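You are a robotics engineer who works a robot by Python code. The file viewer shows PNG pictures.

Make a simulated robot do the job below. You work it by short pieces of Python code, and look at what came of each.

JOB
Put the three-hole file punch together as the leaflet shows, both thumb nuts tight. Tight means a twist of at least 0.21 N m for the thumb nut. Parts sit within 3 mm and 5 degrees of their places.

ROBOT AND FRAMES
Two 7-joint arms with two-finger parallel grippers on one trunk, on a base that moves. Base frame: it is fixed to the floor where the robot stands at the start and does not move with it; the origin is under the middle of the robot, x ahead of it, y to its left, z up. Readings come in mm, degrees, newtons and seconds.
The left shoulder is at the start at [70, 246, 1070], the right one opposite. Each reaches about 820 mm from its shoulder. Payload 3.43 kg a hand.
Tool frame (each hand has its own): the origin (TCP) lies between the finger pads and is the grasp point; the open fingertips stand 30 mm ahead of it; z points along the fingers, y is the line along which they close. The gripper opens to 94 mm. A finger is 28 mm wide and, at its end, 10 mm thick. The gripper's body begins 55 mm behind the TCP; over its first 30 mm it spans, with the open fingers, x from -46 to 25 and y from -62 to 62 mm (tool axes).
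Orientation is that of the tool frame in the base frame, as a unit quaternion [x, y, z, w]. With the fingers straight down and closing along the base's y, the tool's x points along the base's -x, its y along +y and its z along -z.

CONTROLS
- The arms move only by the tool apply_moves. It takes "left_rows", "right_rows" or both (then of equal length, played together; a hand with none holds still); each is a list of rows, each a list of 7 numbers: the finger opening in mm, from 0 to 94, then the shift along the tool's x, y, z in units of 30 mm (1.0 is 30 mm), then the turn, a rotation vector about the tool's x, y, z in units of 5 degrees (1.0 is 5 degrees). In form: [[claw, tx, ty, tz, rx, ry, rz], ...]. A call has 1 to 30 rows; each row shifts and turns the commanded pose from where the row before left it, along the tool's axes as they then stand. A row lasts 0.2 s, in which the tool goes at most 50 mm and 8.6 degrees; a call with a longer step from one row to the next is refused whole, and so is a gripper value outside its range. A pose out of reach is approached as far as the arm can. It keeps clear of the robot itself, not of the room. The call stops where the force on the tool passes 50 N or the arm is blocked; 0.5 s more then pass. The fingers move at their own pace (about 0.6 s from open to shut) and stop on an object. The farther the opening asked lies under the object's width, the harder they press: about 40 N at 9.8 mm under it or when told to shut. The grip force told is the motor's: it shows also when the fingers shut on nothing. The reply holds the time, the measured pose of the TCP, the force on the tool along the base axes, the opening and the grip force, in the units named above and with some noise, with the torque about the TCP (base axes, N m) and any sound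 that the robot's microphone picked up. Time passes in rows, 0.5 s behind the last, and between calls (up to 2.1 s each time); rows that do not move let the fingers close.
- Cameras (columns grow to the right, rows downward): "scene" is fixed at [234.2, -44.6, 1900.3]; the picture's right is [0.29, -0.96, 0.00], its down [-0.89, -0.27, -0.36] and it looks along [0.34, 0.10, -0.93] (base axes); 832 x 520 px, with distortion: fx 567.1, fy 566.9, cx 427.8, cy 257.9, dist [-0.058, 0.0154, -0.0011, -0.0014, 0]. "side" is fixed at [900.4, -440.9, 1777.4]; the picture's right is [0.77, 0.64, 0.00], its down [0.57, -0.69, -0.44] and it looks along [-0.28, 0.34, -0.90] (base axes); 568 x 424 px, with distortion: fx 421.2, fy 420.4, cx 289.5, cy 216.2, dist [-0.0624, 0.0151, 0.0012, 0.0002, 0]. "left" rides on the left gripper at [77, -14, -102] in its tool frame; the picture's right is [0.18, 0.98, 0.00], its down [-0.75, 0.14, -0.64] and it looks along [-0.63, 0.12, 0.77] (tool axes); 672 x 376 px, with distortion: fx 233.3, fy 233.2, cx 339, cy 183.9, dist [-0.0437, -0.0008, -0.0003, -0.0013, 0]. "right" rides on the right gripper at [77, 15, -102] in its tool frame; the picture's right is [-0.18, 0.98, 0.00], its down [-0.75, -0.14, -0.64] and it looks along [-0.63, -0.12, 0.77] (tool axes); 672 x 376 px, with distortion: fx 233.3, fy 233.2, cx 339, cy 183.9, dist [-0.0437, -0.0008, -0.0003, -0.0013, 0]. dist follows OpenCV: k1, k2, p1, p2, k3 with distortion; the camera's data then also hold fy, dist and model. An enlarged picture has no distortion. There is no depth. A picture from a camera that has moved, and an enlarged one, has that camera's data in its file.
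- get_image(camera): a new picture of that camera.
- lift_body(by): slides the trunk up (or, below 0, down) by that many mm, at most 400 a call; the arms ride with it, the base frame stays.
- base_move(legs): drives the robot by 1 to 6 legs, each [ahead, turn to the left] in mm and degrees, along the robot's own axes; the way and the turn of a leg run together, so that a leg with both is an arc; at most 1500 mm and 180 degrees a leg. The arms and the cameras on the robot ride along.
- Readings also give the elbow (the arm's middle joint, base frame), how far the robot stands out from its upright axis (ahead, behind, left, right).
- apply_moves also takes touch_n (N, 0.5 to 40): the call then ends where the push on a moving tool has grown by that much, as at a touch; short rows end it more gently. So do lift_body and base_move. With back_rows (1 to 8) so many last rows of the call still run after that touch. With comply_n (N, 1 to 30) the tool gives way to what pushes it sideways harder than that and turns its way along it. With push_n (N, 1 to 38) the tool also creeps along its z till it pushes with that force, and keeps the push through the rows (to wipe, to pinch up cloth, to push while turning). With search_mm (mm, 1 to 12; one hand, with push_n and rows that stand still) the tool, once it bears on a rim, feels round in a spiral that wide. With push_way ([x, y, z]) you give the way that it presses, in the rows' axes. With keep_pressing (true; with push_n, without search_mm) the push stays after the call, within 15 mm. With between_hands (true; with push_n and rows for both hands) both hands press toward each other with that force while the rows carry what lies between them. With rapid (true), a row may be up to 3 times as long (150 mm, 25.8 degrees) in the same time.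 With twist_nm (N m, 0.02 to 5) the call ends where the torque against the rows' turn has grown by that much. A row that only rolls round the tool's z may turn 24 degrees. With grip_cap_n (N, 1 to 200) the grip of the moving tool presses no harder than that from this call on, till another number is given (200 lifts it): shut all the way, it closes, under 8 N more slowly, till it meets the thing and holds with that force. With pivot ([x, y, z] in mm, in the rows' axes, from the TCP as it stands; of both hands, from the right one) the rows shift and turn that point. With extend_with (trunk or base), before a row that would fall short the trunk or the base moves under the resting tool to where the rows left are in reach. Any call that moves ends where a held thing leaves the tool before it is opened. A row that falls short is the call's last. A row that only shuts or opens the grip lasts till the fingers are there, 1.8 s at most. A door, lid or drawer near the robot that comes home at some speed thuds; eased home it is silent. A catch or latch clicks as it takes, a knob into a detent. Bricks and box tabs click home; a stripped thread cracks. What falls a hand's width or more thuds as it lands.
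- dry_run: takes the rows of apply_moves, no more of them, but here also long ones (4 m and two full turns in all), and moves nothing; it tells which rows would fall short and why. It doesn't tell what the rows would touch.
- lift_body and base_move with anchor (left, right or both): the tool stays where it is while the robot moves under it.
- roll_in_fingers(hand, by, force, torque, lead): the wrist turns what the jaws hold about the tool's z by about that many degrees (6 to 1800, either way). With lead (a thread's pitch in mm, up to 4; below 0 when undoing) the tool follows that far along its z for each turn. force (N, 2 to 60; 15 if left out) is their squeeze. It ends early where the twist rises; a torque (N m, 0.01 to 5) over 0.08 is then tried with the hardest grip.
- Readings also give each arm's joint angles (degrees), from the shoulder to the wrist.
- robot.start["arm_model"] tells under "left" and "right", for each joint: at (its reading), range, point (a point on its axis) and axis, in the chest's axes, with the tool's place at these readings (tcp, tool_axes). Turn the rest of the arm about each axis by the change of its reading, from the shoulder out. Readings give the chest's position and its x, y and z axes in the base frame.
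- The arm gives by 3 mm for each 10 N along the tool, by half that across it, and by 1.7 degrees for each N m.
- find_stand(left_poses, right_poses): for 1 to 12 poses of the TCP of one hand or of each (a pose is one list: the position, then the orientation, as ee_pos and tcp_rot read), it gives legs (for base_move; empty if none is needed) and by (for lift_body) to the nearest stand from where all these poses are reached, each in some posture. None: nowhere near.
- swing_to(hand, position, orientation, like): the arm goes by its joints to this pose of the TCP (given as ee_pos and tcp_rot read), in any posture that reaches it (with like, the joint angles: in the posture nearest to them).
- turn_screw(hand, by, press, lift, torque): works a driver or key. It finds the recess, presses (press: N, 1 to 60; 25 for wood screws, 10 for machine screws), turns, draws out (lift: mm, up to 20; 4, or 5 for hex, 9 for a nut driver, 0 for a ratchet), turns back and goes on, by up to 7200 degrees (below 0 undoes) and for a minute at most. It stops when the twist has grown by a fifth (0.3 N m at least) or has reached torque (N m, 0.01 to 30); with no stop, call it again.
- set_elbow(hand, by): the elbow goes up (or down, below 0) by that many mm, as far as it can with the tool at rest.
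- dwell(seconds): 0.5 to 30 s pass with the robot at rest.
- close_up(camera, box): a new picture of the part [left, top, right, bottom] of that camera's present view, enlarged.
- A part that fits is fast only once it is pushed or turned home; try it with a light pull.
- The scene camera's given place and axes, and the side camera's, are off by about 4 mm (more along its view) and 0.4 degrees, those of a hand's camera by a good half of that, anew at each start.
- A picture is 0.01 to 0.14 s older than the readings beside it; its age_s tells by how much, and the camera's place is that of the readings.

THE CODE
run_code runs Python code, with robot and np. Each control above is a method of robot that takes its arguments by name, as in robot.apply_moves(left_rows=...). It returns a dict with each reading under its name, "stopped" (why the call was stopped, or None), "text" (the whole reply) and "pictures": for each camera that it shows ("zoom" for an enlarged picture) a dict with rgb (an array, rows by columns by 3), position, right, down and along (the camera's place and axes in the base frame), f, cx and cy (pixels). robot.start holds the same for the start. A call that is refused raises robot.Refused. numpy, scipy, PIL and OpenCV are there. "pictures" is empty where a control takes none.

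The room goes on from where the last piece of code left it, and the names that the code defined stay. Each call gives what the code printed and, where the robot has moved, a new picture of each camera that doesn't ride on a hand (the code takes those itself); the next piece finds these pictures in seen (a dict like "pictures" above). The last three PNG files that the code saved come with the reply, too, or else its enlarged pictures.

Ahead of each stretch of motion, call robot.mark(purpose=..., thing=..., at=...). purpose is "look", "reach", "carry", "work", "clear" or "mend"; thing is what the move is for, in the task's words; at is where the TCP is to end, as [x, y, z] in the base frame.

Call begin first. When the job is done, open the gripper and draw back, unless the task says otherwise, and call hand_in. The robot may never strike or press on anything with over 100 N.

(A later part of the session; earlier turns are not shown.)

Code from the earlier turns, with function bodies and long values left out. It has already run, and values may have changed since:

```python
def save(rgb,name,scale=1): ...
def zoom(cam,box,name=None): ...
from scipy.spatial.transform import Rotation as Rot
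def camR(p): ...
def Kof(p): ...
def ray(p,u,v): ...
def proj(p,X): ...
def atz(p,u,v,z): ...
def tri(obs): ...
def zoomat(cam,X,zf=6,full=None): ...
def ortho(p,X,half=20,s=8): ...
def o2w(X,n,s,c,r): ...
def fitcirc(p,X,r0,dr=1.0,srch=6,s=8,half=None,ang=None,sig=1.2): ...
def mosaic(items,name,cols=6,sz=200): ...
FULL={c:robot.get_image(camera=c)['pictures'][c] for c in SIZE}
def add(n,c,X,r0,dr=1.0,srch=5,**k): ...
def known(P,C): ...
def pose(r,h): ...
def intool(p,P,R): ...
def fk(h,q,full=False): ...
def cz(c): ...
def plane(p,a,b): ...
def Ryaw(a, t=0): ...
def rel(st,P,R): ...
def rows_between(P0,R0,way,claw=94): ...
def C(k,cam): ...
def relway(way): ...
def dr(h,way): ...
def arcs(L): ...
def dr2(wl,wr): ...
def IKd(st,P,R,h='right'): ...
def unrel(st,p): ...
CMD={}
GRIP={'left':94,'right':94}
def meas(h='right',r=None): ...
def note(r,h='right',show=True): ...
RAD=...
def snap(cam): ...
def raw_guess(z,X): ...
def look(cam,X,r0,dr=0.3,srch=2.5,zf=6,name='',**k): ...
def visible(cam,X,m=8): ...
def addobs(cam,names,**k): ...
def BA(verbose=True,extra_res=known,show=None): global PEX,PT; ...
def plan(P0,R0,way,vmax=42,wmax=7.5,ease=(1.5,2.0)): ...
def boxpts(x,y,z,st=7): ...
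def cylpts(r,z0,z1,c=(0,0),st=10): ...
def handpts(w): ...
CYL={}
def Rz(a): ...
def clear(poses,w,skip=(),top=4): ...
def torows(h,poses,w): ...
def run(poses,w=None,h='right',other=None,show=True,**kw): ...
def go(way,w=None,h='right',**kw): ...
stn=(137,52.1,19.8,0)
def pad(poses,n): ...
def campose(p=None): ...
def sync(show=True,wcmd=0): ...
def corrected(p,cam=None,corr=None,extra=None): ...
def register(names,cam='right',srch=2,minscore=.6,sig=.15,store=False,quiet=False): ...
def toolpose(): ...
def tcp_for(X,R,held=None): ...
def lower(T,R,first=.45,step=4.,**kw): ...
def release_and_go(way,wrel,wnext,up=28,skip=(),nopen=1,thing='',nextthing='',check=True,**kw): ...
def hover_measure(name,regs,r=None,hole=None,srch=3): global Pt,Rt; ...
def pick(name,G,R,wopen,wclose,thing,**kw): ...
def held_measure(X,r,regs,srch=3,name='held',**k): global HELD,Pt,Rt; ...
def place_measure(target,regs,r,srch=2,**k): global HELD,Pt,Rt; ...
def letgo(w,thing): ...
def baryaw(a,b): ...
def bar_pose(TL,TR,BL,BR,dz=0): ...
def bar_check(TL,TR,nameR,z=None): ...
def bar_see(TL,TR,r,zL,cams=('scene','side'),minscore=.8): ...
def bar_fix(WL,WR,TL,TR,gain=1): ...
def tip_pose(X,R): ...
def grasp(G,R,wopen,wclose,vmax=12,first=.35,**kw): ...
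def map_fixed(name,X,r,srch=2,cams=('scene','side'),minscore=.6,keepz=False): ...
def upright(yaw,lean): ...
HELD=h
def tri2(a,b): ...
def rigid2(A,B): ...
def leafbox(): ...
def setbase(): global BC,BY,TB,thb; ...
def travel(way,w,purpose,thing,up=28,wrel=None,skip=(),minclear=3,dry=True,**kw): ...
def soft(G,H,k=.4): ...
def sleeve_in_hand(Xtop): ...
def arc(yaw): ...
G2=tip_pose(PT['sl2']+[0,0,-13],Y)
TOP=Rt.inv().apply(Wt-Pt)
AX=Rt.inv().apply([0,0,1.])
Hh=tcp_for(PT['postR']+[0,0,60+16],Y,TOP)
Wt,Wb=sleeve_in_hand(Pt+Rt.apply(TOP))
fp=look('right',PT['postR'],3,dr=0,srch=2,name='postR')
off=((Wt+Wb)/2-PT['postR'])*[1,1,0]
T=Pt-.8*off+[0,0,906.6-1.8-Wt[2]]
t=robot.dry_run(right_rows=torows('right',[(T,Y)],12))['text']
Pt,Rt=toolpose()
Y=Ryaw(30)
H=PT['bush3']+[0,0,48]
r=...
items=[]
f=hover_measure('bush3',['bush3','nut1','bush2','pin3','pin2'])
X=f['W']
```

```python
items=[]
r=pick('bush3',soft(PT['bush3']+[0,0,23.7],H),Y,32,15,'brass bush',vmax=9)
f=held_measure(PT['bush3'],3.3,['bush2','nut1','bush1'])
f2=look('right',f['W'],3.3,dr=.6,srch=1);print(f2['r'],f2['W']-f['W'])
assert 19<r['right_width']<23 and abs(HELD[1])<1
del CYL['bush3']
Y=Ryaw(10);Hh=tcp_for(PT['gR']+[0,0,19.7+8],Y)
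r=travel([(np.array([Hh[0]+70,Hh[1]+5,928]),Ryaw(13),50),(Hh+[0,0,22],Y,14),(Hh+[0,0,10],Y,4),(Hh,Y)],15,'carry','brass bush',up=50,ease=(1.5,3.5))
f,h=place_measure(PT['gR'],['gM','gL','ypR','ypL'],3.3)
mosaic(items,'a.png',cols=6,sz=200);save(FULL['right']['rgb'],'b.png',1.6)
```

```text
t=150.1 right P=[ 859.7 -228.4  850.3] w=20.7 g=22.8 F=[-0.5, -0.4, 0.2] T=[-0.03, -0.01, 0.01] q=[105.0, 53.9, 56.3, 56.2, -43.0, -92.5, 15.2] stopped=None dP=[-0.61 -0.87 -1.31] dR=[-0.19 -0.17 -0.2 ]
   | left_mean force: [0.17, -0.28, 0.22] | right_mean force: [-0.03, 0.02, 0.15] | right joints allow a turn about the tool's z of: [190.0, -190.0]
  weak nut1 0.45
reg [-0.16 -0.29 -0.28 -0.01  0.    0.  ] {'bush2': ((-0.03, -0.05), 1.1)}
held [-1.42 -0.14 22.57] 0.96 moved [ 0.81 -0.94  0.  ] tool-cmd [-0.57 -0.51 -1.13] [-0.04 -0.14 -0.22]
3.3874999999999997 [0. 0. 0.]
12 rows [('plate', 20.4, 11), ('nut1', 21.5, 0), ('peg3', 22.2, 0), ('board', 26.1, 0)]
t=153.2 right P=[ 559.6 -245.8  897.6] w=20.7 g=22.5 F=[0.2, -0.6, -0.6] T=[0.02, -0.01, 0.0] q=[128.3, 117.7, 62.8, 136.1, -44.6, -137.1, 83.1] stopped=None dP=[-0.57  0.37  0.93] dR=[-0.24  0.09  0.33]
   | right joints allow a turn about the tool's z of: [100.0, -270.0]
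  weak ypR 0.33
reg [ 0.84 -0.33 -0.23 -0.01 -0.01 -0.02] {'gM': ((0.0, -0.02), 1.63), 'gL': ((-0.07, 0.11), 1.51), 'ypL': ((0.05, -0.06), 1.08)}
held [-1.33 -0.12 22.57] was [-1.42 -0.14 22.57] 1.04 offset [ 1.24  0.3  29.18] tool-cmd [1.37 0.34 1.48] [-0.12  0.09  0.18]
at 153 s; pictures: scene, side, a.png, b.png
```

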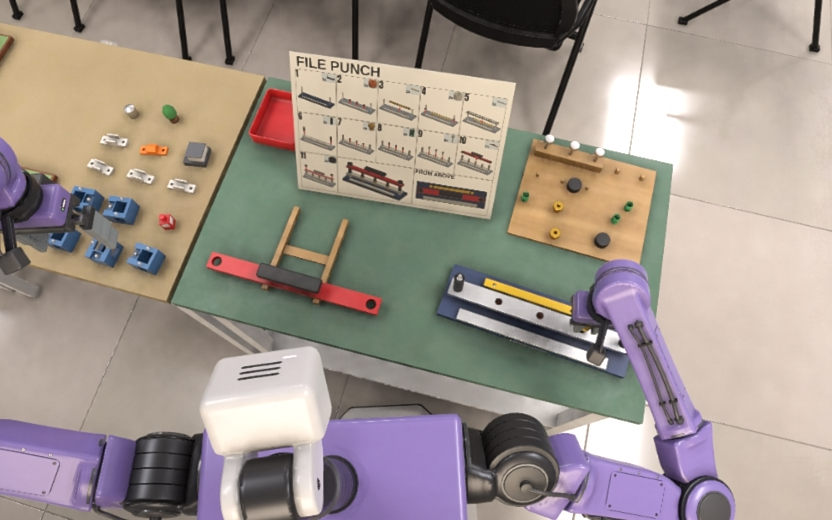

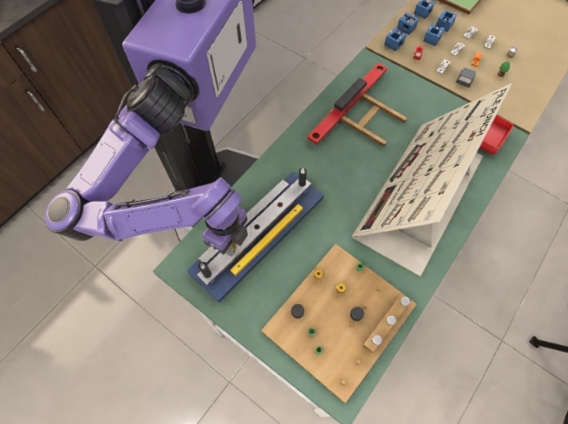

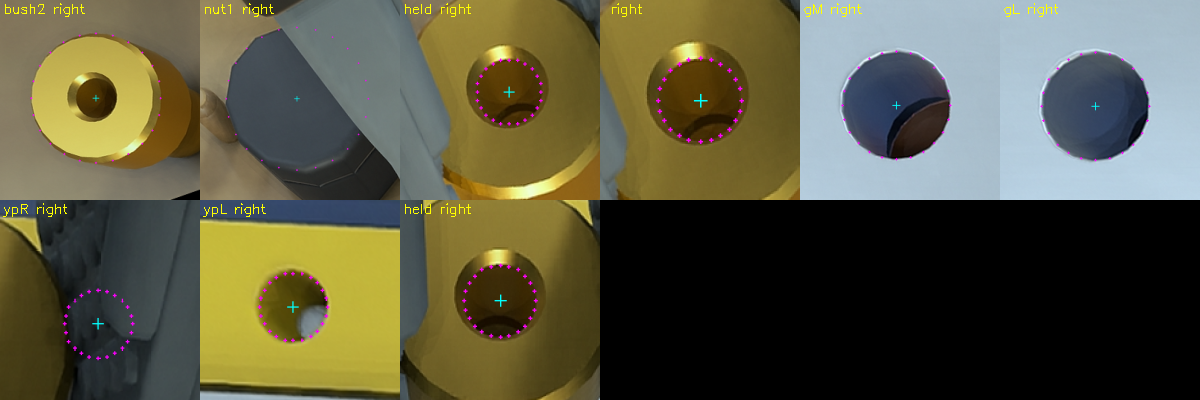

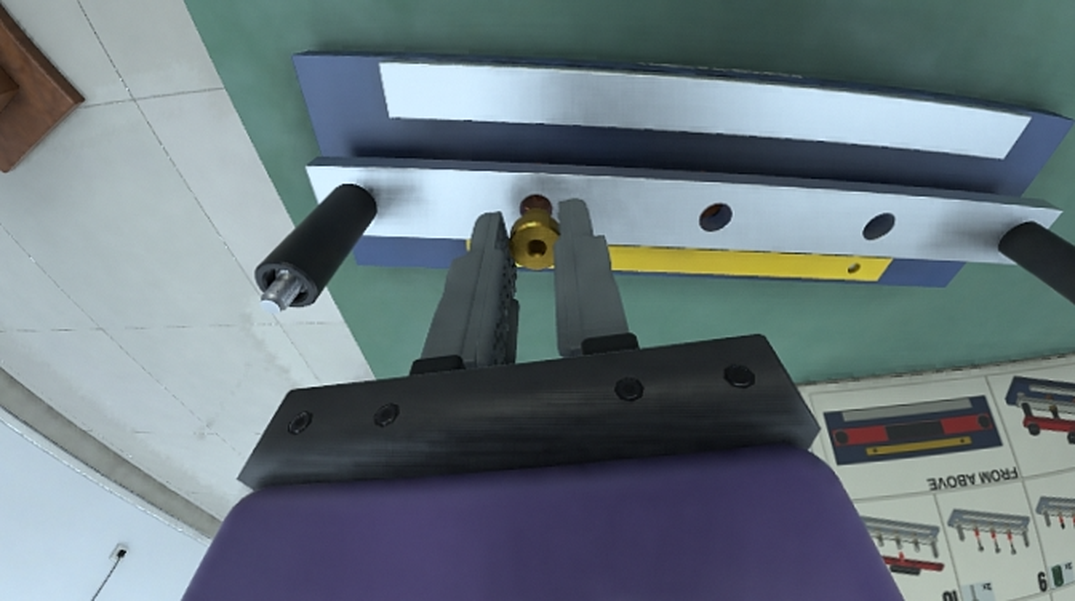

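```python
def approach(target,zgap,Y,regs,r_,thing,gain=.8,**k):
    "come down so that the held point is zgap over the target, then measure"
    off=(CMD['right'][0]+CMD['right'][1].apply(HELD)-target);T=CMD['right'][0]-gain*off*[1,1,0]+[0,0,zgap-off[2]]
    robot.mark(purpose='carry',thing=thing,at=list(map(float,T)));run(plan(*CMD['right'],[(T,Y)],vmax=4))
    return place_measure(target,regs,r_,**k)
def insert(target,zend,Y,thing,gain=.8,touch=6,step=3,first=.15):
    off=(CMD['right'][0]+CMD['right'][1].apply(HELD)-target);T=CMD['right'][0]-gain*off*[1,1,0]+[0,0,zend-off[2]]
    robot.mark(purpose='carry',thing=thing,at=list(map(float,T)));return lower(T,Y,first=first,step=step,touch_n=touch)
regs=['gM','gL','postR','ypL'];items=[]
f,h=place_measure(PT['gR'],regs,3.3);HELD=h
f,h=approach(PT['gR'],19.7+2.5,Y,regs,3.3,'brass bush')
assert np.linalg.norm((f['W']-PT['gR'])[:2])<1.3
r=insert(PT['gR'],7.9-1.8,Y,'brass bush')
f,h=place_measure(PT['gR'],regs,3.3)
save(zoomat('right',PT['gR']+[0,0,4],zf=4)['rgb'],'c.png',1.3)
```

```text
reg [ 0.86 -0.26 -0.49  0.02 -0.02 -0.03] {'gM': ((-0.04, 0.02), 1.64), 'gL': ((-0.04, 0.11), 1.49), 'postR': ((0.01, -0.06), 0.9), 'ypL': ((0.06, -0.05), 1.09)}
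held [-1.33 -0.12 22.57] was [-1.42 -0.14 22.57] 1.07 offset [ 1.27  0.42 28.93] tool-cmd [ 0.03  0.11 -0.25] [ 0.03 -0.01 -0.02]
t=154.4 right P=[ 557.8 -244.7  890.7] w=20.7 g=22.6 F=[-0.6, -0.3, -0.4] T=[0.01, 0.01, -0.01] q=[128.5, 118.6, 61.7, 136.5, -46.2, -136.4, 82.3] stopped=None dP=[-2.75  1.35 -0.47] dR=[-0.12  0.1   0.33]
   | right joints allow a turn about the tool's z of: [100.0, -270.0]
reg [ 0.   -0.16 -0.79  0.03 -0.    0.  ] {'gM': ((-0.08, -0.01), 1.62), 'gL': ((-0.05, 0.07), 1.5), 'postR': ((0.02, -0.04), 0.9), 'ypL': ((0.12, -0.03), 1.08)}
held [-1.33 -0.12 22.57] was [-1.33 -0.12 22.57] 1.06 offset [-0.63  0.26 22.73] tool-cmd [-0.86  0.15  0.53] [-0.01  0.15  0.15]
t=156.1 right P=[ 560.9 -246.   876.2] w=20.7 g=22.0 F=[0.9, -0.1, 3.7] T=[-0.02, -0.03, -0.02] q=[129.3, 120.1, 58.3, 136.6, -50.9, -134.1, 80.2] stopped=None dP=[0.71 0.11 1.12] dR=[-0.1  -0.12 -0.36]
   | right joints allow a turn about the tool's z of: [100.0, -270.0]
reg [ 0.53 -0.09 -0.94  0.02 -0.01 -0.07] {'gM': ((0.04, 0.02), 1.59), 'gL': ((-0.06, 0.13), 1.42), 'postR': ((-0.01, -0.08), 0.86), 'ypL': ((0.03, -0.06), 1.13)}
held [-1.33 -0.12 22.57] was [-1.33 -0.12 22.57] 1.02 offset [-0.09 -0.35  7.78] tool-cmd [-0.08 -0.37  1.67] [-0.05 -0.14 -0.29]
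at 156 s; pictures: scene, side, c.png
```

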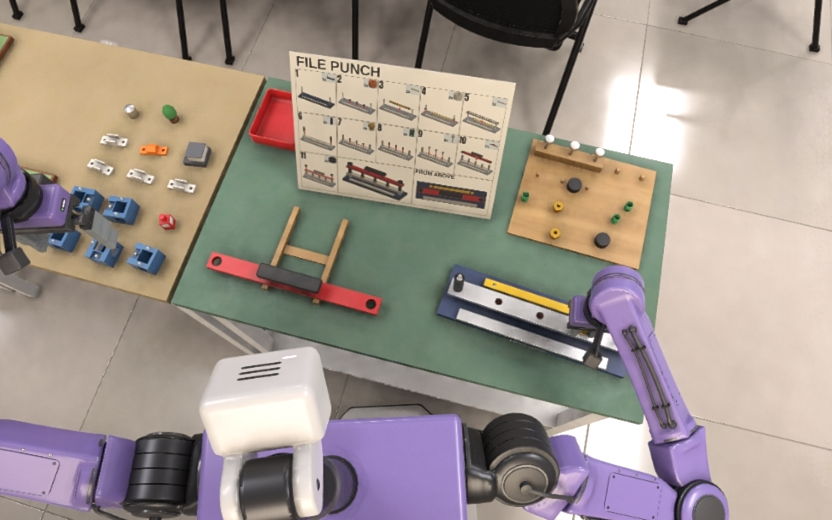

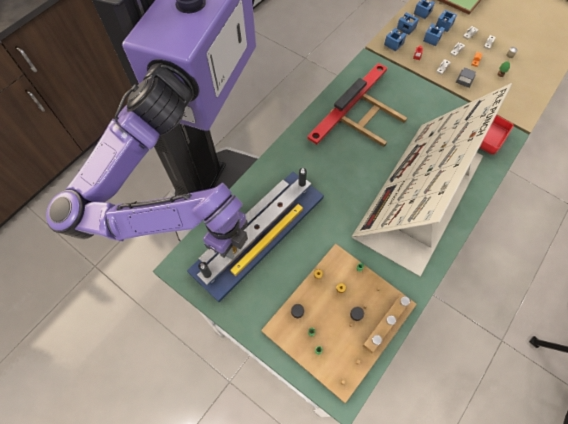

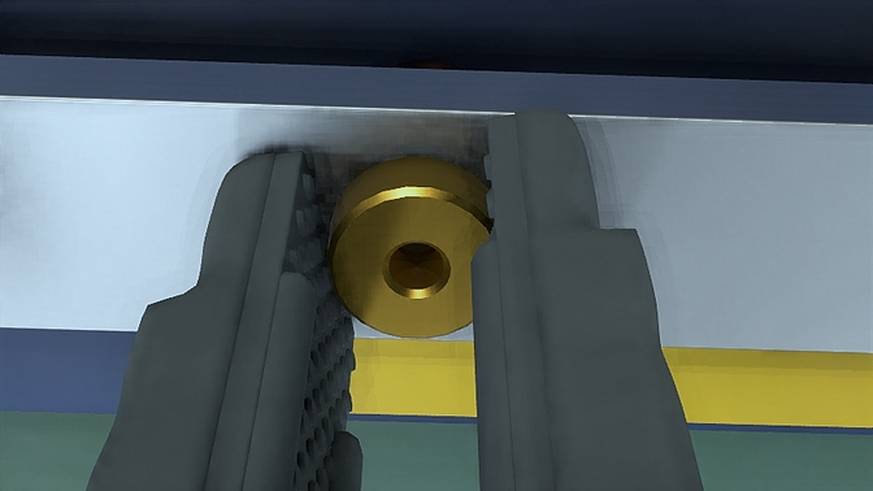

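```python
def fetch_bush(n,hole,yawp,yawq,regs_tray,regs_base,thing,prev):
    global Y,HELD,items
    Pn=CMD['right'][0];CMD['right']=(Pn-[0,0,1],CMD['right'][1]);letgo(32,prev)
    Y=Ryaw(yawp);H=PT[n]+[0,0,48]
    travel([(np.array([Pn[0]+60,Pn[1]+(H[1]-Pn[1])*.25,922]),Y,45),(H+[-20,-3,27],Y,20),(H+[0,0,10],Y,5),(H,Y)],32,'reach',thing,up=34,wrel=32,skip=['plate'],ease=(1.5,3))
    items=[];hover_measure(n,[n]+regs_tray)
    r=pick(n,soft(PT[n]+[0,0,24.2],H),Y,32,15,thing,vmax=9)
    f=held_measure(PT[n],3.3,regs_tray)
    assert 19<r['right_width']<23 and abs(HELD[1])<1
    del CYL[n]
    Y=Ryaw(yawq);Hh=tcp_for(PT[hole]+[0,0,19.7+8],Y)
    travel([(np.array([Hh[0]+70,Hh[1]+(Pt[1]-Hh[1])*.3,928]),Y,50),(Hh+[0,0,22],Y,14),(Hh+[0,0,10],Y,4),(Hh,Y)],15,'carry',thing,up=50,ease=(1.5,3.5))
    f,h=place_measure(PT[hole],regs_base,3.3);HELD=h
    return approach(PT[hole],19.7+2.5,Y,regs_base,3.3,thing,gain=.6)
CYL['buR']=(f['W']+[0,0,1],11);PT['buR']=f['W'].copy();RAD['buR']=3.3
regs=['gL','buR','postR','postL','ypL','ypR']
f,h=fetch_bush('bush2','gM',5,5,['bush1','nut1','nut2'],regs,'second brass bush','brass bush')
mosaic(items,'a.png',cols=8,sz=160);save(FULL['right']['rgb'],'b.png',1.6)
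```

```text
t=156.7 right P=[ 559.5 -246.5  877. ] w=31.6 g=0.1 F=[0.3, -2.0, 3.3] T=[0.02, 0.02, 0.04] q=[129.4, 120.2, 58.1, 136.6, -51.1, -133.9, 80.0] stopped=None dP=[-0.62 -0.01  1.26] dR=[ 0.05  0.14 -0.07]
   | left_mean force: [0.17, 0.02, -0.1] | right_mean force: [0.19, -0.32, 3.52] | right joints allow a turn about the tool's z of: [100.0, -270.0]
10 rows [('buR', 6.5, 0), ('bush2', 18.7, 9), ('yellow', 29.2, 0), ('postR', 31.0, 0), ('board', 39.3, 9), ('nut1', 39.3, 9)]
t=159.4 right P=[ 813.4 -147.8  877.2] w=31.7 g=0.1 F=[-0.6, -0.3, 0.3] T=[0.0, -0.01, -0.04] q=[113.8, 55.7, 53.8, 76.1, -45.1, -93.3, 56.8] stopped=None dP=[-0.75  1.57  0.95] dR=[-0.    0.11  0.39]
   | right joints allow a turn about the tool's z of: [170.0, -240.0]
  weak nut1 0.54
reg [ 0.22 -0.06 -1.28  0.02  0.   -0.01] {'bush2': ((-0.07, -0.03), 0.95), 'bush1': ((-0.06, 0.14), 0.95), 'nut2': ((0.13, -0.15), 0.81)}
bush2 d [0.09 0.03 0.  ] 0.95 tool [ 813.73 -148.07  876.59] cmd [ 814.15 -149.37  876.25]
t=161.3 right P=[ 813.6 -149.6  851.4] w=20.8 g=24.2 F=[-0.4, -0.2, -0.8] T=[0.01, -0.01, -0.02] q=[110.4, 55.7, 54.5, 75.5, -47.3, -90.3, 55.9] stopped=None dP=[-0.38 -0.75 -1.05] dR=[-0.12  0.22 -0.19]
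   | left_mean force: [-0.16, 0.1, 0.13] | right_mean force: [0.23, -0.18, 0.03] | right joints allow a turn about the tool's z of: [170.0, -230.0]
  weak nut1 0.41
reg [-0.13  0.42 -0.71  0.02  0.01 -0.  ] {'bush1': ((-0.03, 0.02), 0.99), 'nut2': ((0.08, -0.08), 0.83)}
held [ 0.24 -0.12 22.77] 0.91 moved [ 0.31 -0.53  0.  ] tool-cmd [ 0.76 -0.92 -1.43] [ 0.02  0.12 -0.22]
10 rows [('plate', 20.6, 9), ('board', 27.8, 0), ('table', 33.3, 0), ('nut1', 34.5, 0)]
t=163.8 right P=[ 566.3 -162.5  897.2] w=20.8 g=24.5 F=[0.1, -0.2, -0.5] T=[0.01, 0.04, 0.01] q=[135.1, 102.0, 50.8, 138.3, -48.7, -123.9, 97.0] stopped=None dP=[0.54 0.58 0.33] dR=[ 0.01 -0.23  0.27]
   | right joints allow a turn about the tool's z of: [70.0, -290.0]
  weak postR 0.38
reg [ 1.06 -0.94  1.04  0.02 -0.01 -0.09] {'gL': ((0.0, -0.01), 1.49), 'buR': ((-0.3, -0.03), 1.34), 'postL': ((-0.07, 0.06), 1.2), 'ypL': ((0.13, 0.06), 1.14), 'ypR': ((0.12, -0.02), 1.2)}
held [ 0.37 -0.11 22.77] was [ 0.24 -0.12 22.77] 0.99 offset [ 0.26 -0.36 28.12] tool-cmd [ 0.31 -0.39  0.42] [ 0.09 -0.2   0.25]
t=164.8 right P=[ 564.5 -162.3  890.7] w=20.8 g=24.1 F=[0.1, -0.1, -1.1] T=[0.04, -0.01, 0.0] q=[134.7, 102.3, 50.0, 138.6, -50.3, -122.8, 96.9] stopped=None dP=[-1.41  0.96 -0.67] dR=[ 0.12 -0.22 -0.3 ]
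   | right joints allow a turn about the tool's z of: [80.0, -290.0]
reg [ 1.16 -0.27  0.9  -0.   -0.02 -0.04] {'gL': ((-0.0, 0.02), 1.47), 'buR': ((-0.24, -0.02), 1.37), 'postR': ((-0.02, 0.01), 0.72), 'postL': ((-0.08, 0.01), 1.22), 'ypL': ((0.15, 0.03), 1.11), 'ypR': ((0.16, -0.0), 1.19)}
held [ 0.37 -0.11 22.77] was [ 0.37 -0.11 22.77] 0.98 offset [-0.97 -0.07 22.26] tool-cmd [-1.06  0.07  0.06] [ 0.08 -0.17 -0.25]
at 165 s; pictures: scene, side, a.png, b.png
```

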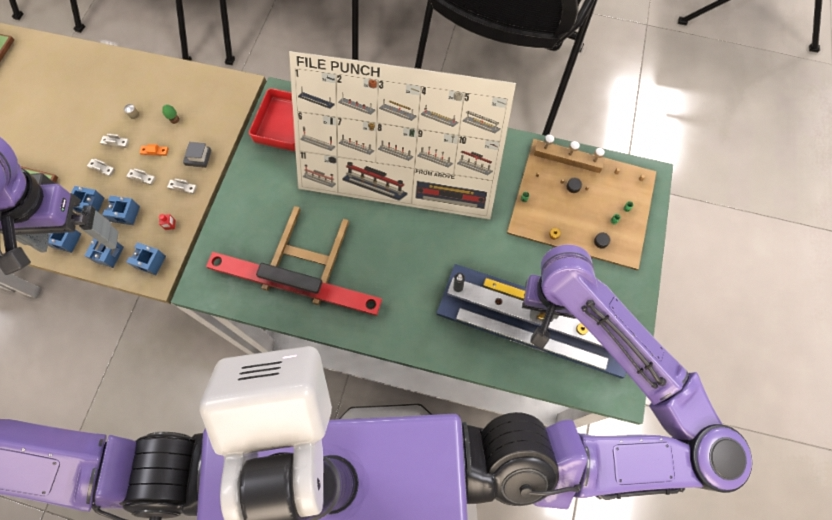

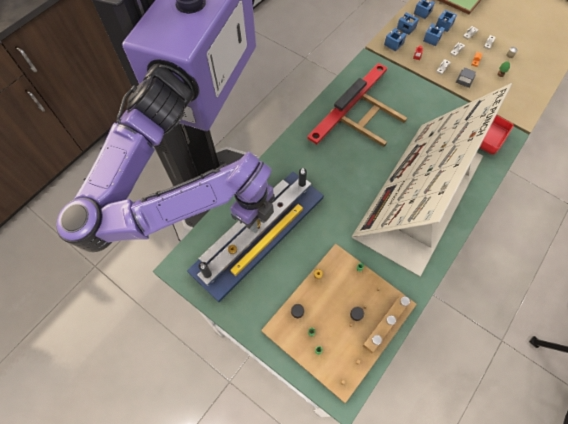

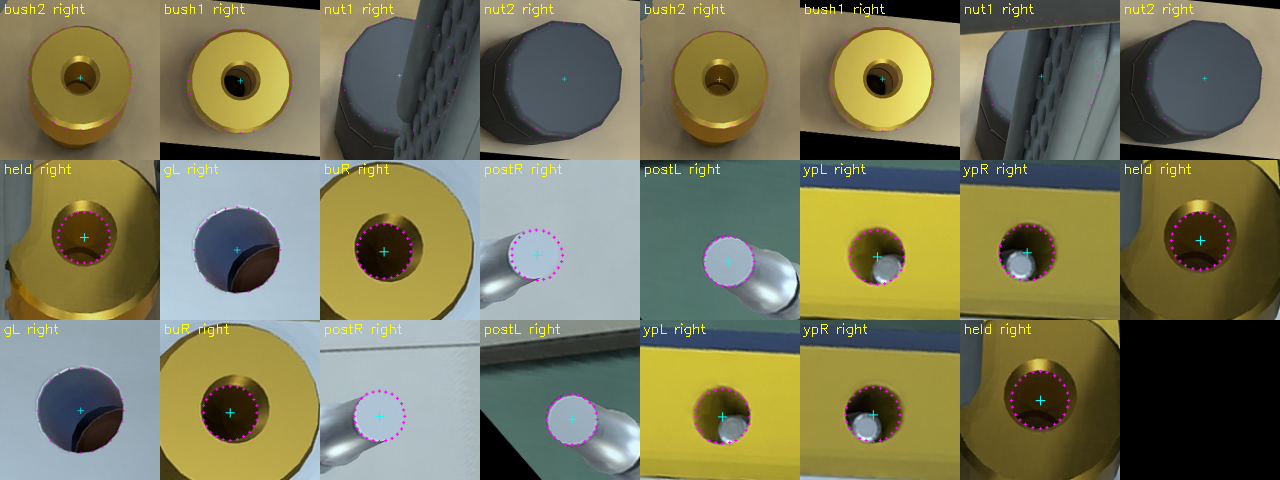

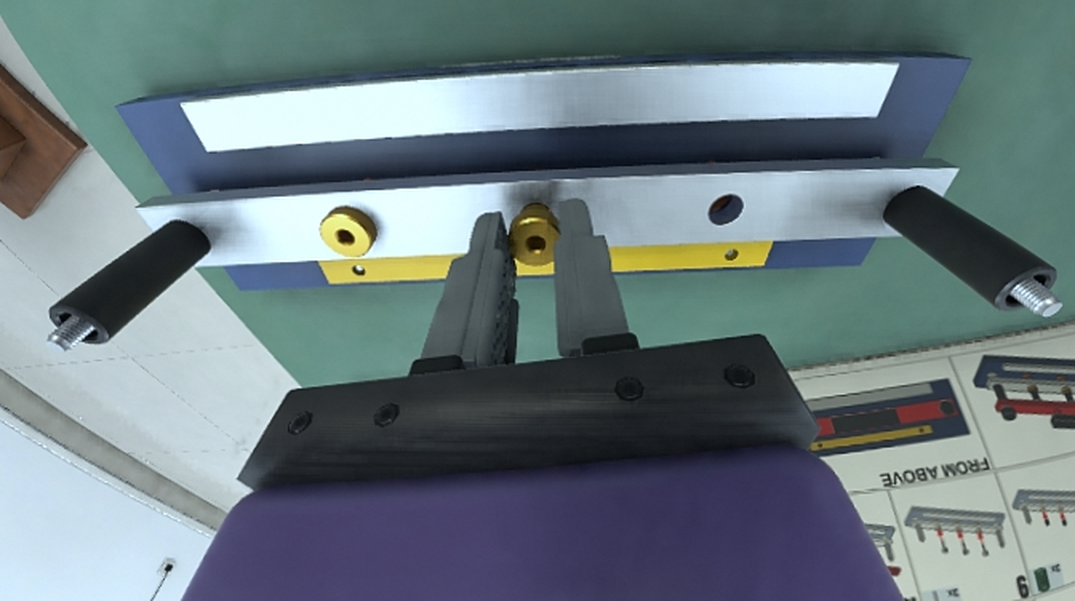

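```python
r=insert(PT['gM'],7.9-1.8,Y,'second brass bush',gain=.9)
items=[];f,h=place_measure(PT['gM'],regs,3.3)
save(zoomat('right',PT['gM']+[0,0,4],zf=4)['rgb'],'c.png',1.3)
```

```text
t=166.1 right P=[ 564.7 -161.7  888.1] w=20.8 g=25.3 F=[0.6, 0.7, -0.3] T=[0.04, 0.0, -0.01] q=[134.5, 101.8, 49.6, 138.3, -50.5, -122.3, 96.2] stopped=stopped in row 4 (right hand): the force on the tool changed by as much as was asked; the commanded pose now lies on the row's line, as far along as the tool got dP=[-1.02  1.43 12.83] dR=[-0.12  0.22  0.27]
   | right joints allow a turn about the tool's z of: [80.0, -290.0] | stopped in row 4 (right hand): the force on the tool changed by as much as was asked; the commanded pose now lies on the row's line, as far along as the tool got
reg [ 1.03 -0.9   0.01 -0.01 -0.   -0.  ] {'gL': ((-0.06, -0.0), 1.57), 'buR': ((-0.31, -0.02), 1.33), 'postR': ((0.02, 0.04), 0.76), 'postL': ((-0.06, -0.01), 1.24), 'ypL': ((0.18, 0.06), 1.06), 'ypR': ((0.13, -0.03), 1.14)}
held [ 0.12 -0.1  22.77] was [ 0.37 -0.11 22.77] 1.05 offset [-0.54  0.32 19.51] tool-cmd [ 0.52 -1.08  0.58] [ 0.09  0.1  -0.05]
at 166 s; pictures: scene, side, c.png
```

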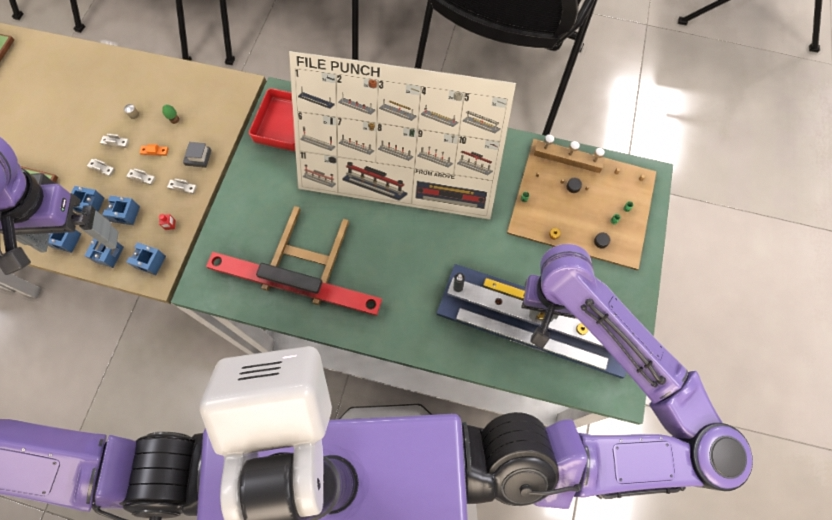

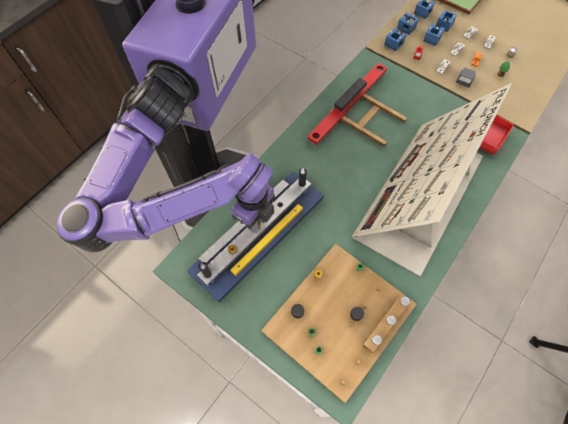

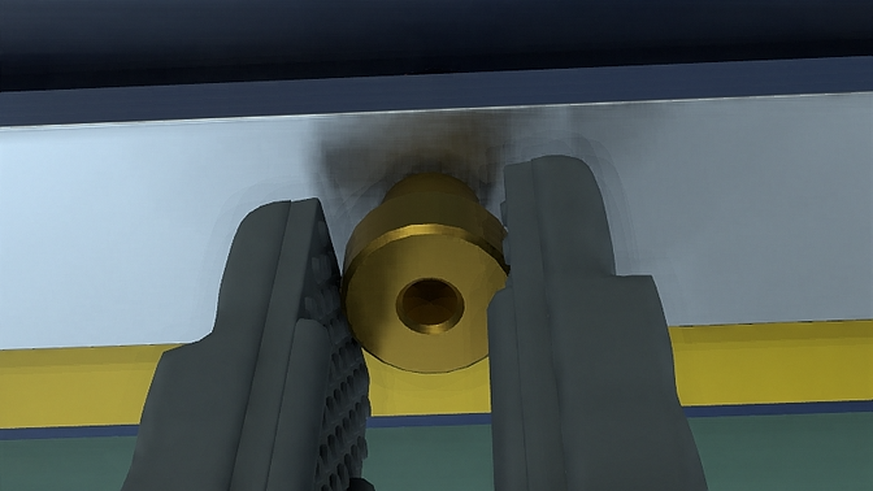

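```python
HELD=h
def still(n=3,w=None): return [[float(GRIP['right'] if w is None else w),0,0,0,0,0,0]]*n
robot.mark(purpose='work',thing='second brass bush: feel it into the hole',at=list(map(float,tcp_for(PT['gM']+[0,0,7.9],Y))))
r=note(robot.apply_moves(right_rows=still(3),push_n=8,search_mm=2));CMD['right']=meas()
items=[];f,h=place_measure(PT['gM'],regs,3.3)
save(zoomat('right',PT['gM']+[0,0,4],zf=4)['rgb'],'c.png',1.3)
```

```text
t=183.1 right P=[ 564.2 -162.4  884.1] w=20.4 g=22.2 F=[0.1, 0.8, 8.1] T=[0.06, 0.08, -0.02] q=[132.3, 101.8, 50.7, 138.2, -52.2, -120.4, 94.7] stopped=None dP=[-1.02  0.38 -4.58] dR=[ 0.14 -0.2   0.16]
   | left_mean force: [-0.02, -0.03, -0.01] | right_mean force: [1.88, 0.0, 7.58] | right joints allow a turn about the tool's z of: [80.0, -290.0] | the right tool went since the first touch: [0.2, 0.2, -4.2]
reg [ 1.2  -0.24  0.49  0.08 -0.05 -0.08] {'gL': ((-0.09, 0.13), 1.52), 'buR': ((-0.09, 0.15), 1.36), 'postR': ((-0.04, -0.11), 0.92), 'ypL': ((0.09, 0.0), 1.11), 'ypR': ((0.14, -0.1), 1.17)}
held [ 0.14  0.34 22.77] was [ 0.12 -0.1  22.77] 0.42 offset [-0.63  0.98 15.35] tool-cmd [ 0.94 -0.23  0.42] [ 0.04  0.07 -0.04]
at 183 s; pictures: scene, side, c.png
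```

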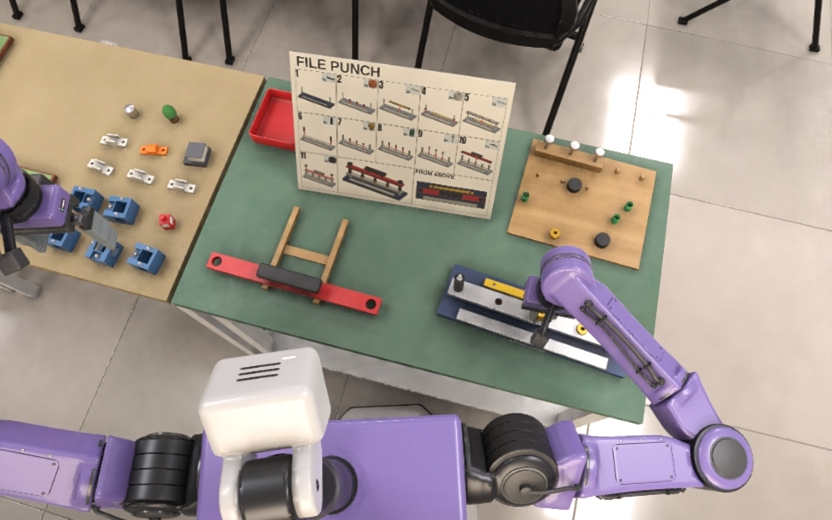

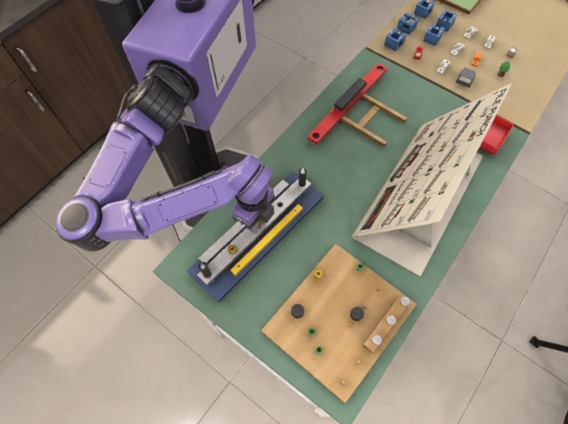

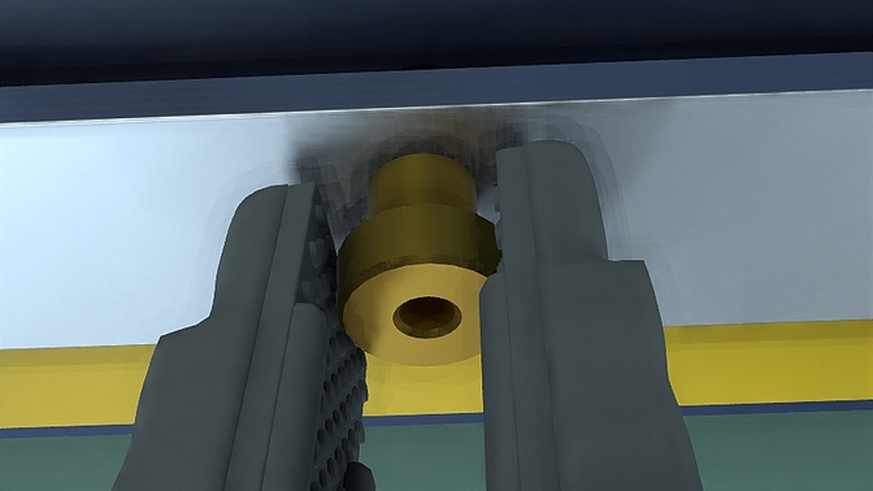

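```python
def fit_axis(z,X0,tilts,circles,srch=2.5,R0=None):
    "z: corrected zoom; part frame = tool frame turned about y; circles: (depth along the axis, r, arc). Returns best tilt and top centre in the tool frame"
    q=intool(z,Pt,Rt.as_matrix());best=None
    for t in tilts:
        Q=Rot.from_euler('y',t,degrees=True)*Rot.from_euler('y',180,degrees=True)   # part z = up its axis
        p=intool(q,np.array(X0,float),Q.as_matrix());p['rgb']=z['rgb'];fs=[]
        for d,r_,a in circles:
            c=np.array([0,0,-d]) if not fs else fs[0]['W']*[1,1,0]+[0,0,-d]
            fs.append(fitcirc(p,c,r_,dr=0,srch=srch,ang=a))
        print(t,[(np.round(f['W'][:2],2).tolist(),round(float(f['score']),2)) for f in fs])
        items.extend([(str(t),f['vis']) for f in fs])
zz=corrected(zoomat('right',Pt+Rt.apply([2,0,28]),zf=6,full=corrected(FULL['right'])));save(zz['rgb'],'b.png',1.8)
items=[];fit_axis(zz,[-2,0,22],[14,18,22,26],[(0,4.3,None),(0,10,None),(8.5,11,(40,140)),(20.4,7,(30,150))])
mosaic(items,'a.png',cols=8,sz=160)
```

```text
14 [([2.69, -0.72], 1.06), ([2.69, -0.91], 0.57), ([2.12, -0.75], 0.65), ([0.44, -0.34], 0.9)]
18 [([2.53, -0.69], 1.53), ([2.25, -1.03], 0.68), ([2.22, -0.69], 0.72), ([1.53, -0.31], 0.93)]
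22 [([2.59, -0.75], 1.31), ([1.59, -0.78], 0.66), ([2.25, -0.62], 0.7), ([2.66, -0.28], 0.91)]
26 [([2.44, -0.75], 1.05), ([0.91, -0.69], 0.61), ([2.16, -0.53], 0.55), ([3.81, -0.38], 0.86)]
at 183 s; pictures: b.png, a.png
```

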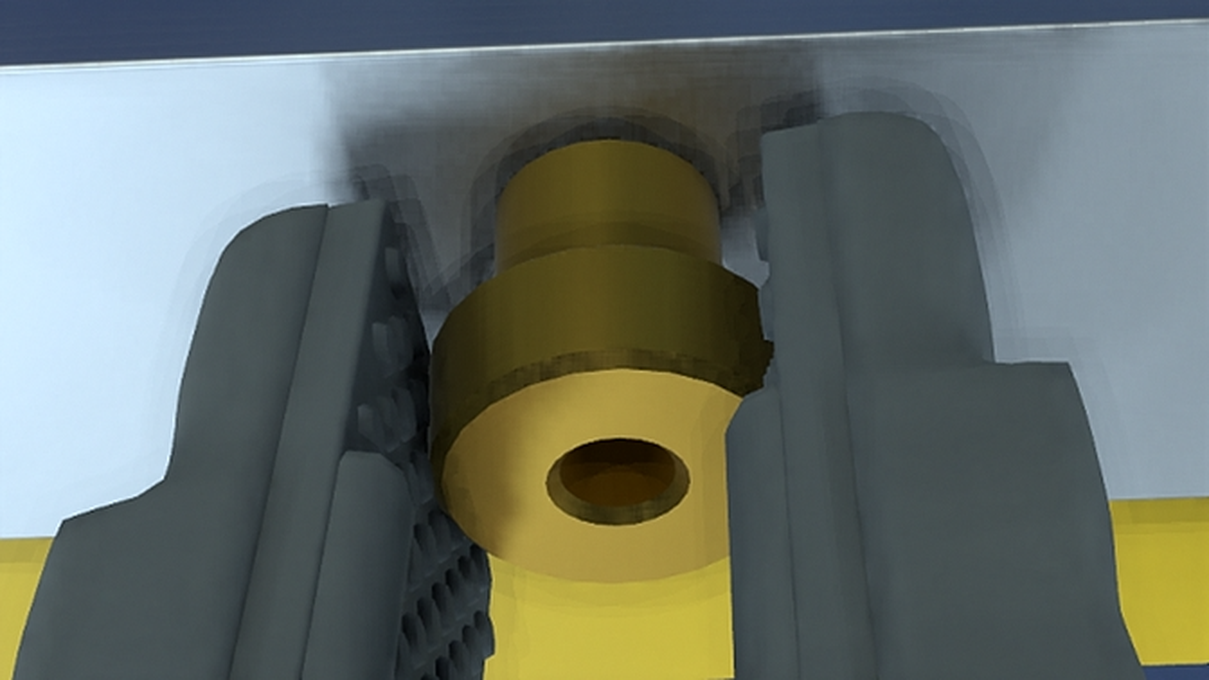

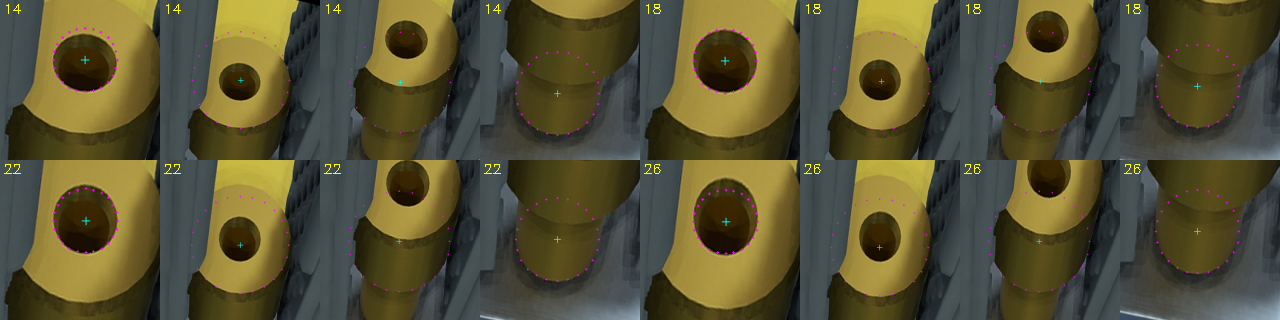

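```python
tl=19.5;AX=np.array([-np.sin(np.radians(tl)),0,-np.cos(np.radians(tl))]);TOP=np.array([-2.3,-.2,19.6])
CMD['right']=(Pt,Rt);Y=upright(78,tl);Hh=tcp_for(PT['gM']+[0,0,21+9],Y,TOP)
ps=plan(Pt,Rt,[(Pt+[0,0,14],Rt,6),(Hh+[0,0,10],Y,5),(Hh,Y)],ease=(1.5,3));print(len(ps),clear(ps,21),clear([(Hh-[0,0,14],Y)],26),IKd(stn,Hh,Y))
t=robot.dry_run(right_rows=torows('right',ps,10))['text'];assert t.startswith('every'),t
robot.mark(purpose='mend',thing='second brass bush: bring it upright over the hole',at=list(map(float,Hh)))
r=run(ps,10)
snap('right');items=[];register(['gL','postL','ypL',('gM',arc(78))]);Pt,Rt=toolpose();print(Pt-CMD['right'][0],(Rt*CMD['right'][1].inv()).as_rotvec(degrees=True));CMD['right']=(Pt,Rt)
zz=corrected(zoomat('right',Pt+Rt.apply([4,0,30]),zf=6,full=corrected(FULL['right'])));save(zz['rgb'],'b.png',1.8)
fit_axis(zz,TOP,[17,19,21],[(0,4.3,None),(0,10,None),(8.5,11,(40,140)),(21,7,(30,150))])
mosaic(items,'a.png',cols=8,sz=160);save(FULL['right']['rgb'],'c.png',1.6)
```

```text
13 [('plate', 14.9, 12), ('postR', 27.8, 12), ('yellow', 30.8, 12), ('slR', 32.7, 12)] [('plate', 0.9, 0), ('yellow', 16.8, 0), ('postR', 20.1, 0), ('slR', 21.4, 0)] 275.47855786164035
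t=186.4 right P=[ 561.7 -172.   892.4] w=19.9 g=39.4 F=[0.0, 0.2, -0.3] T=[0.01, -0.03, -0.01] q=[147.9, 127.9, 45.7, 139.1, -49.4, -127.8, 11.6] stopped=None dP=[-1.82 -0.29 -1.71] dR=[-0.34  0.23  0.34]
   | right joints allow a turn about the tool's z of: [180.0, -210.0]
  weak gL 0.12
  weak postL 0.13
reg [ 0.52 -1.68 -0.4  -0.01 -0.01  0.01] {'ypL': ((0.06, 0.04), 0.65), 'gM': ((-0.1, -0.07), 1.63)}
[ 0.05 -1.7  -1.97] [-0.29  0.16  0.34]
17 [([0.25, -0.09], 1.1), ([0.09, -0.19], 0.9), ([0.28, -0.12], 1.11), ([0.03, 0.12], 1.13)]
19 [([0.03, -0.06], 1.37), ([-0.16, -0.19], 1.05), ([0.25, -0.09], 1.1), ([0.56, 0.16], 1.13)]
21 [([0.03, -0.03], 1.61), ([-0.56, -0.16], 0.84), ([0.19, 0.0], 1.05), ([1.09, 0.19], 1.11)]
at 186 s; pictures: scene, side, b.png, a.png, c.png
```

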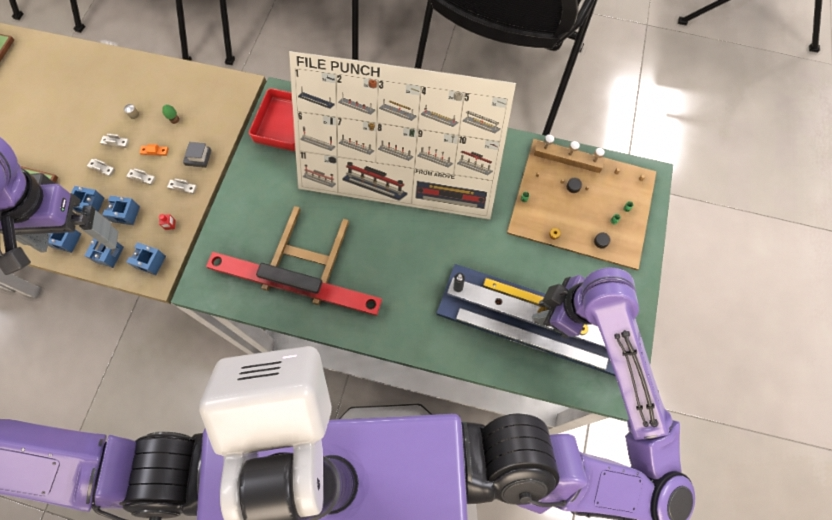

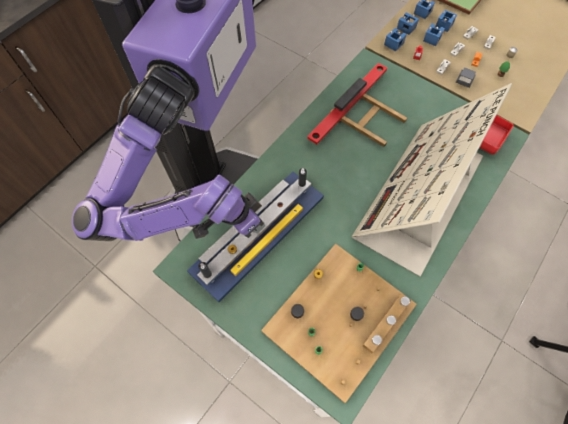

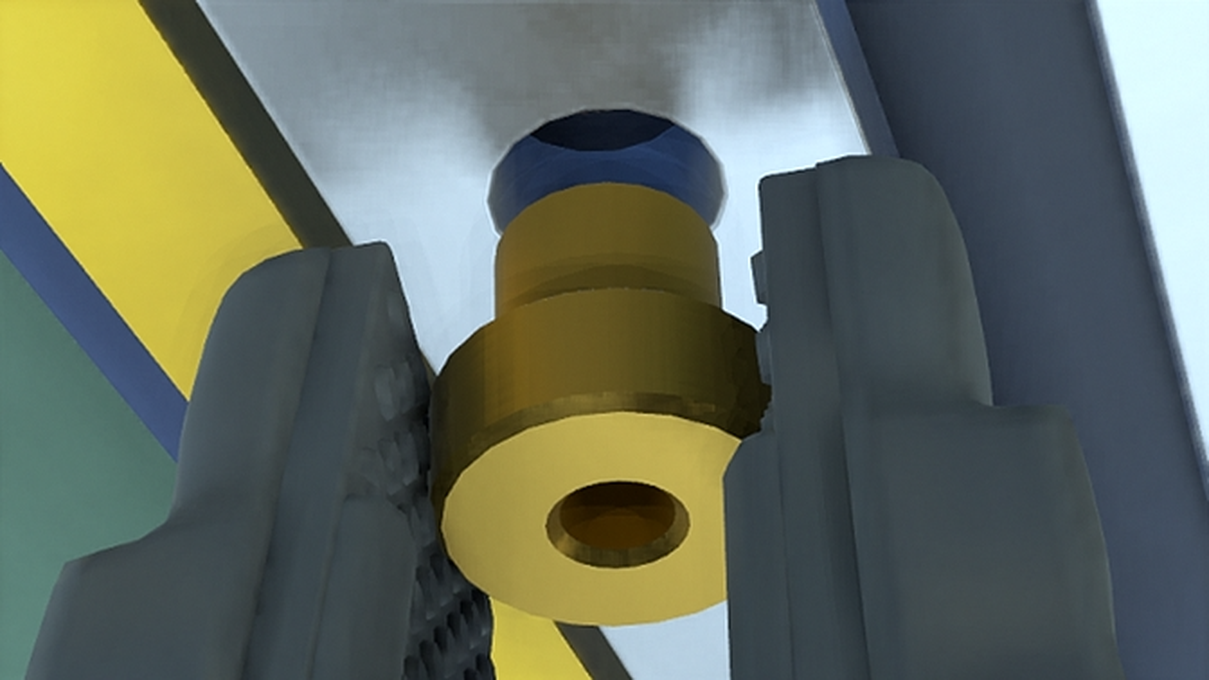

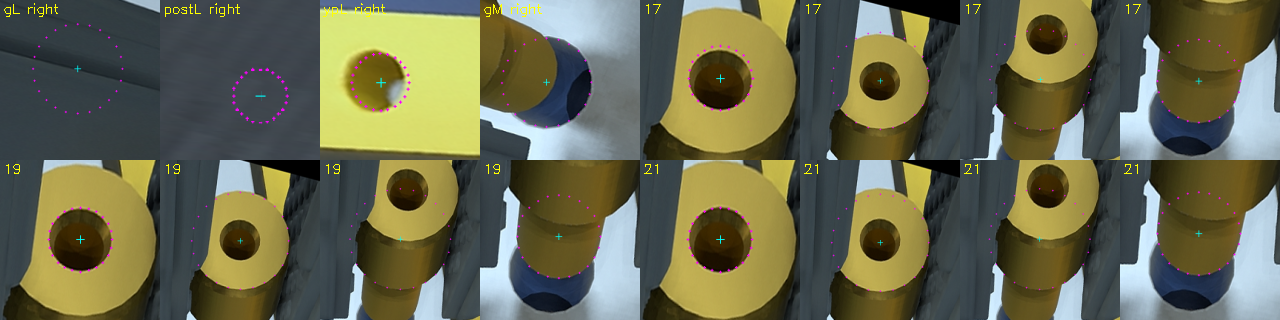

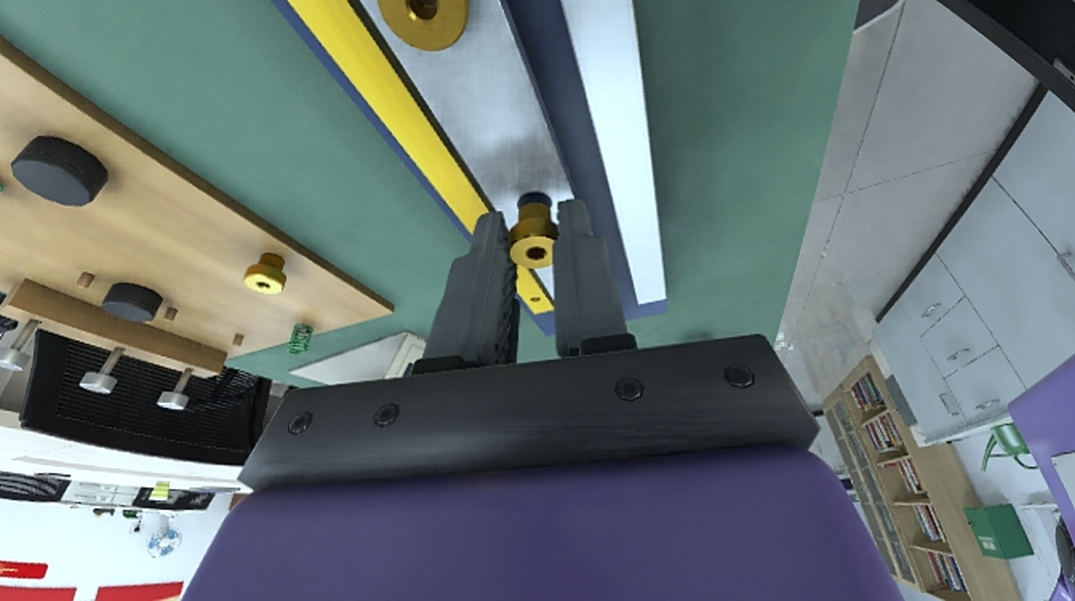

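```python
Xt=Pt+Rt.apply(TOP);print('top-hole',Xt-PT['gM'],'tip',Xt-21*Rt.apply(AX)-PT['gM'])
snap('scene');snap('side');items=[]
for c in('scene','side'):
    z=zoomat(c,Xt,full=corrected(FULL[c],c));items.append((c,ortho(corrected(z),Xt,25,8)))
    f=look(c,Xt,4.3,dr=0,srch=2.5);print(c,f['W']-PT['gM'],f['score'])
f=look('right',Xt,4.3,dr=0,srch=2);print('right',f['W']-PT['gM'],f['score'])
mosaic(items,'a.png',cols=5,sz=280)
```

```text
top-hole [-0.05 -1.77 27.98] tip [-0.11 -1.88  6.98]
scene [-2.02 -3.56 27.98] 0.25511916259594497
side [ 2.36 -3.49 27.98] 0.17885952202074476
right [ 0.01 -1.74 27.98] 1.4177773851188853
at 186 s; pictures: a.png
```

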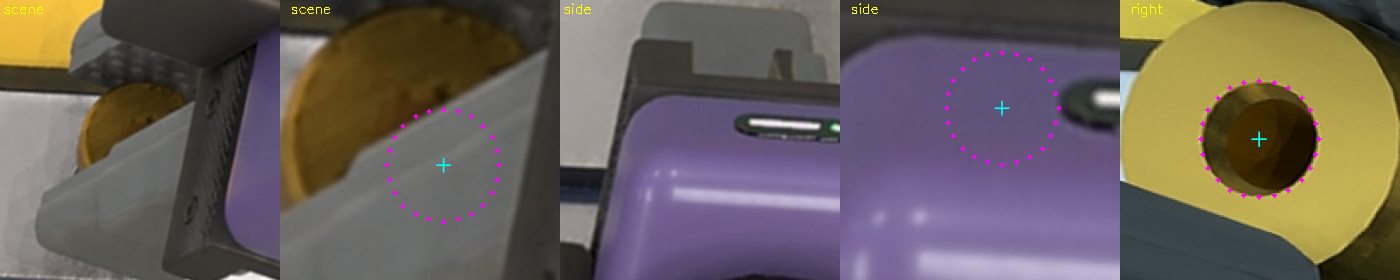

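```python
items=[]
fs=look('scene',Xt-[0,0,1],11,dr=0,srch=3,ang=(175,295));print(fs['W']-PT['gM'],fs['score'])
fr=look('right',Xt,4.3,dr=0,srch=2)
for dz in(-2,-1,0,1,2):
    a=atz(corrected(fs['p']),*fs['uv'],Xt[2]-1+dz);b=atz(corrected(fr['p']),*fr['uv'],Xt[2]+dz);print(dz,(a-PT['gM'])[:2],(b-PT['gM'])[:2])
mosaic(items,'a.png',cols=2,sz=300)
```

```text
[-0.24 -2.18 26.98] 0.6810262515321079
-2 [ 0.41 -2.42] [0.91 0.72]
-1 [ 0.09 -2.3 ] [ 0.46 -0.51]
0 [-0.24 -2.18] [ 0.01 -1.74]
1 [-0.56 -2.06] [-0.44 -2.98]
2 [-0.89 -1.94] [-0.89 -4.21]
at 186 s; pictures: a.png
```

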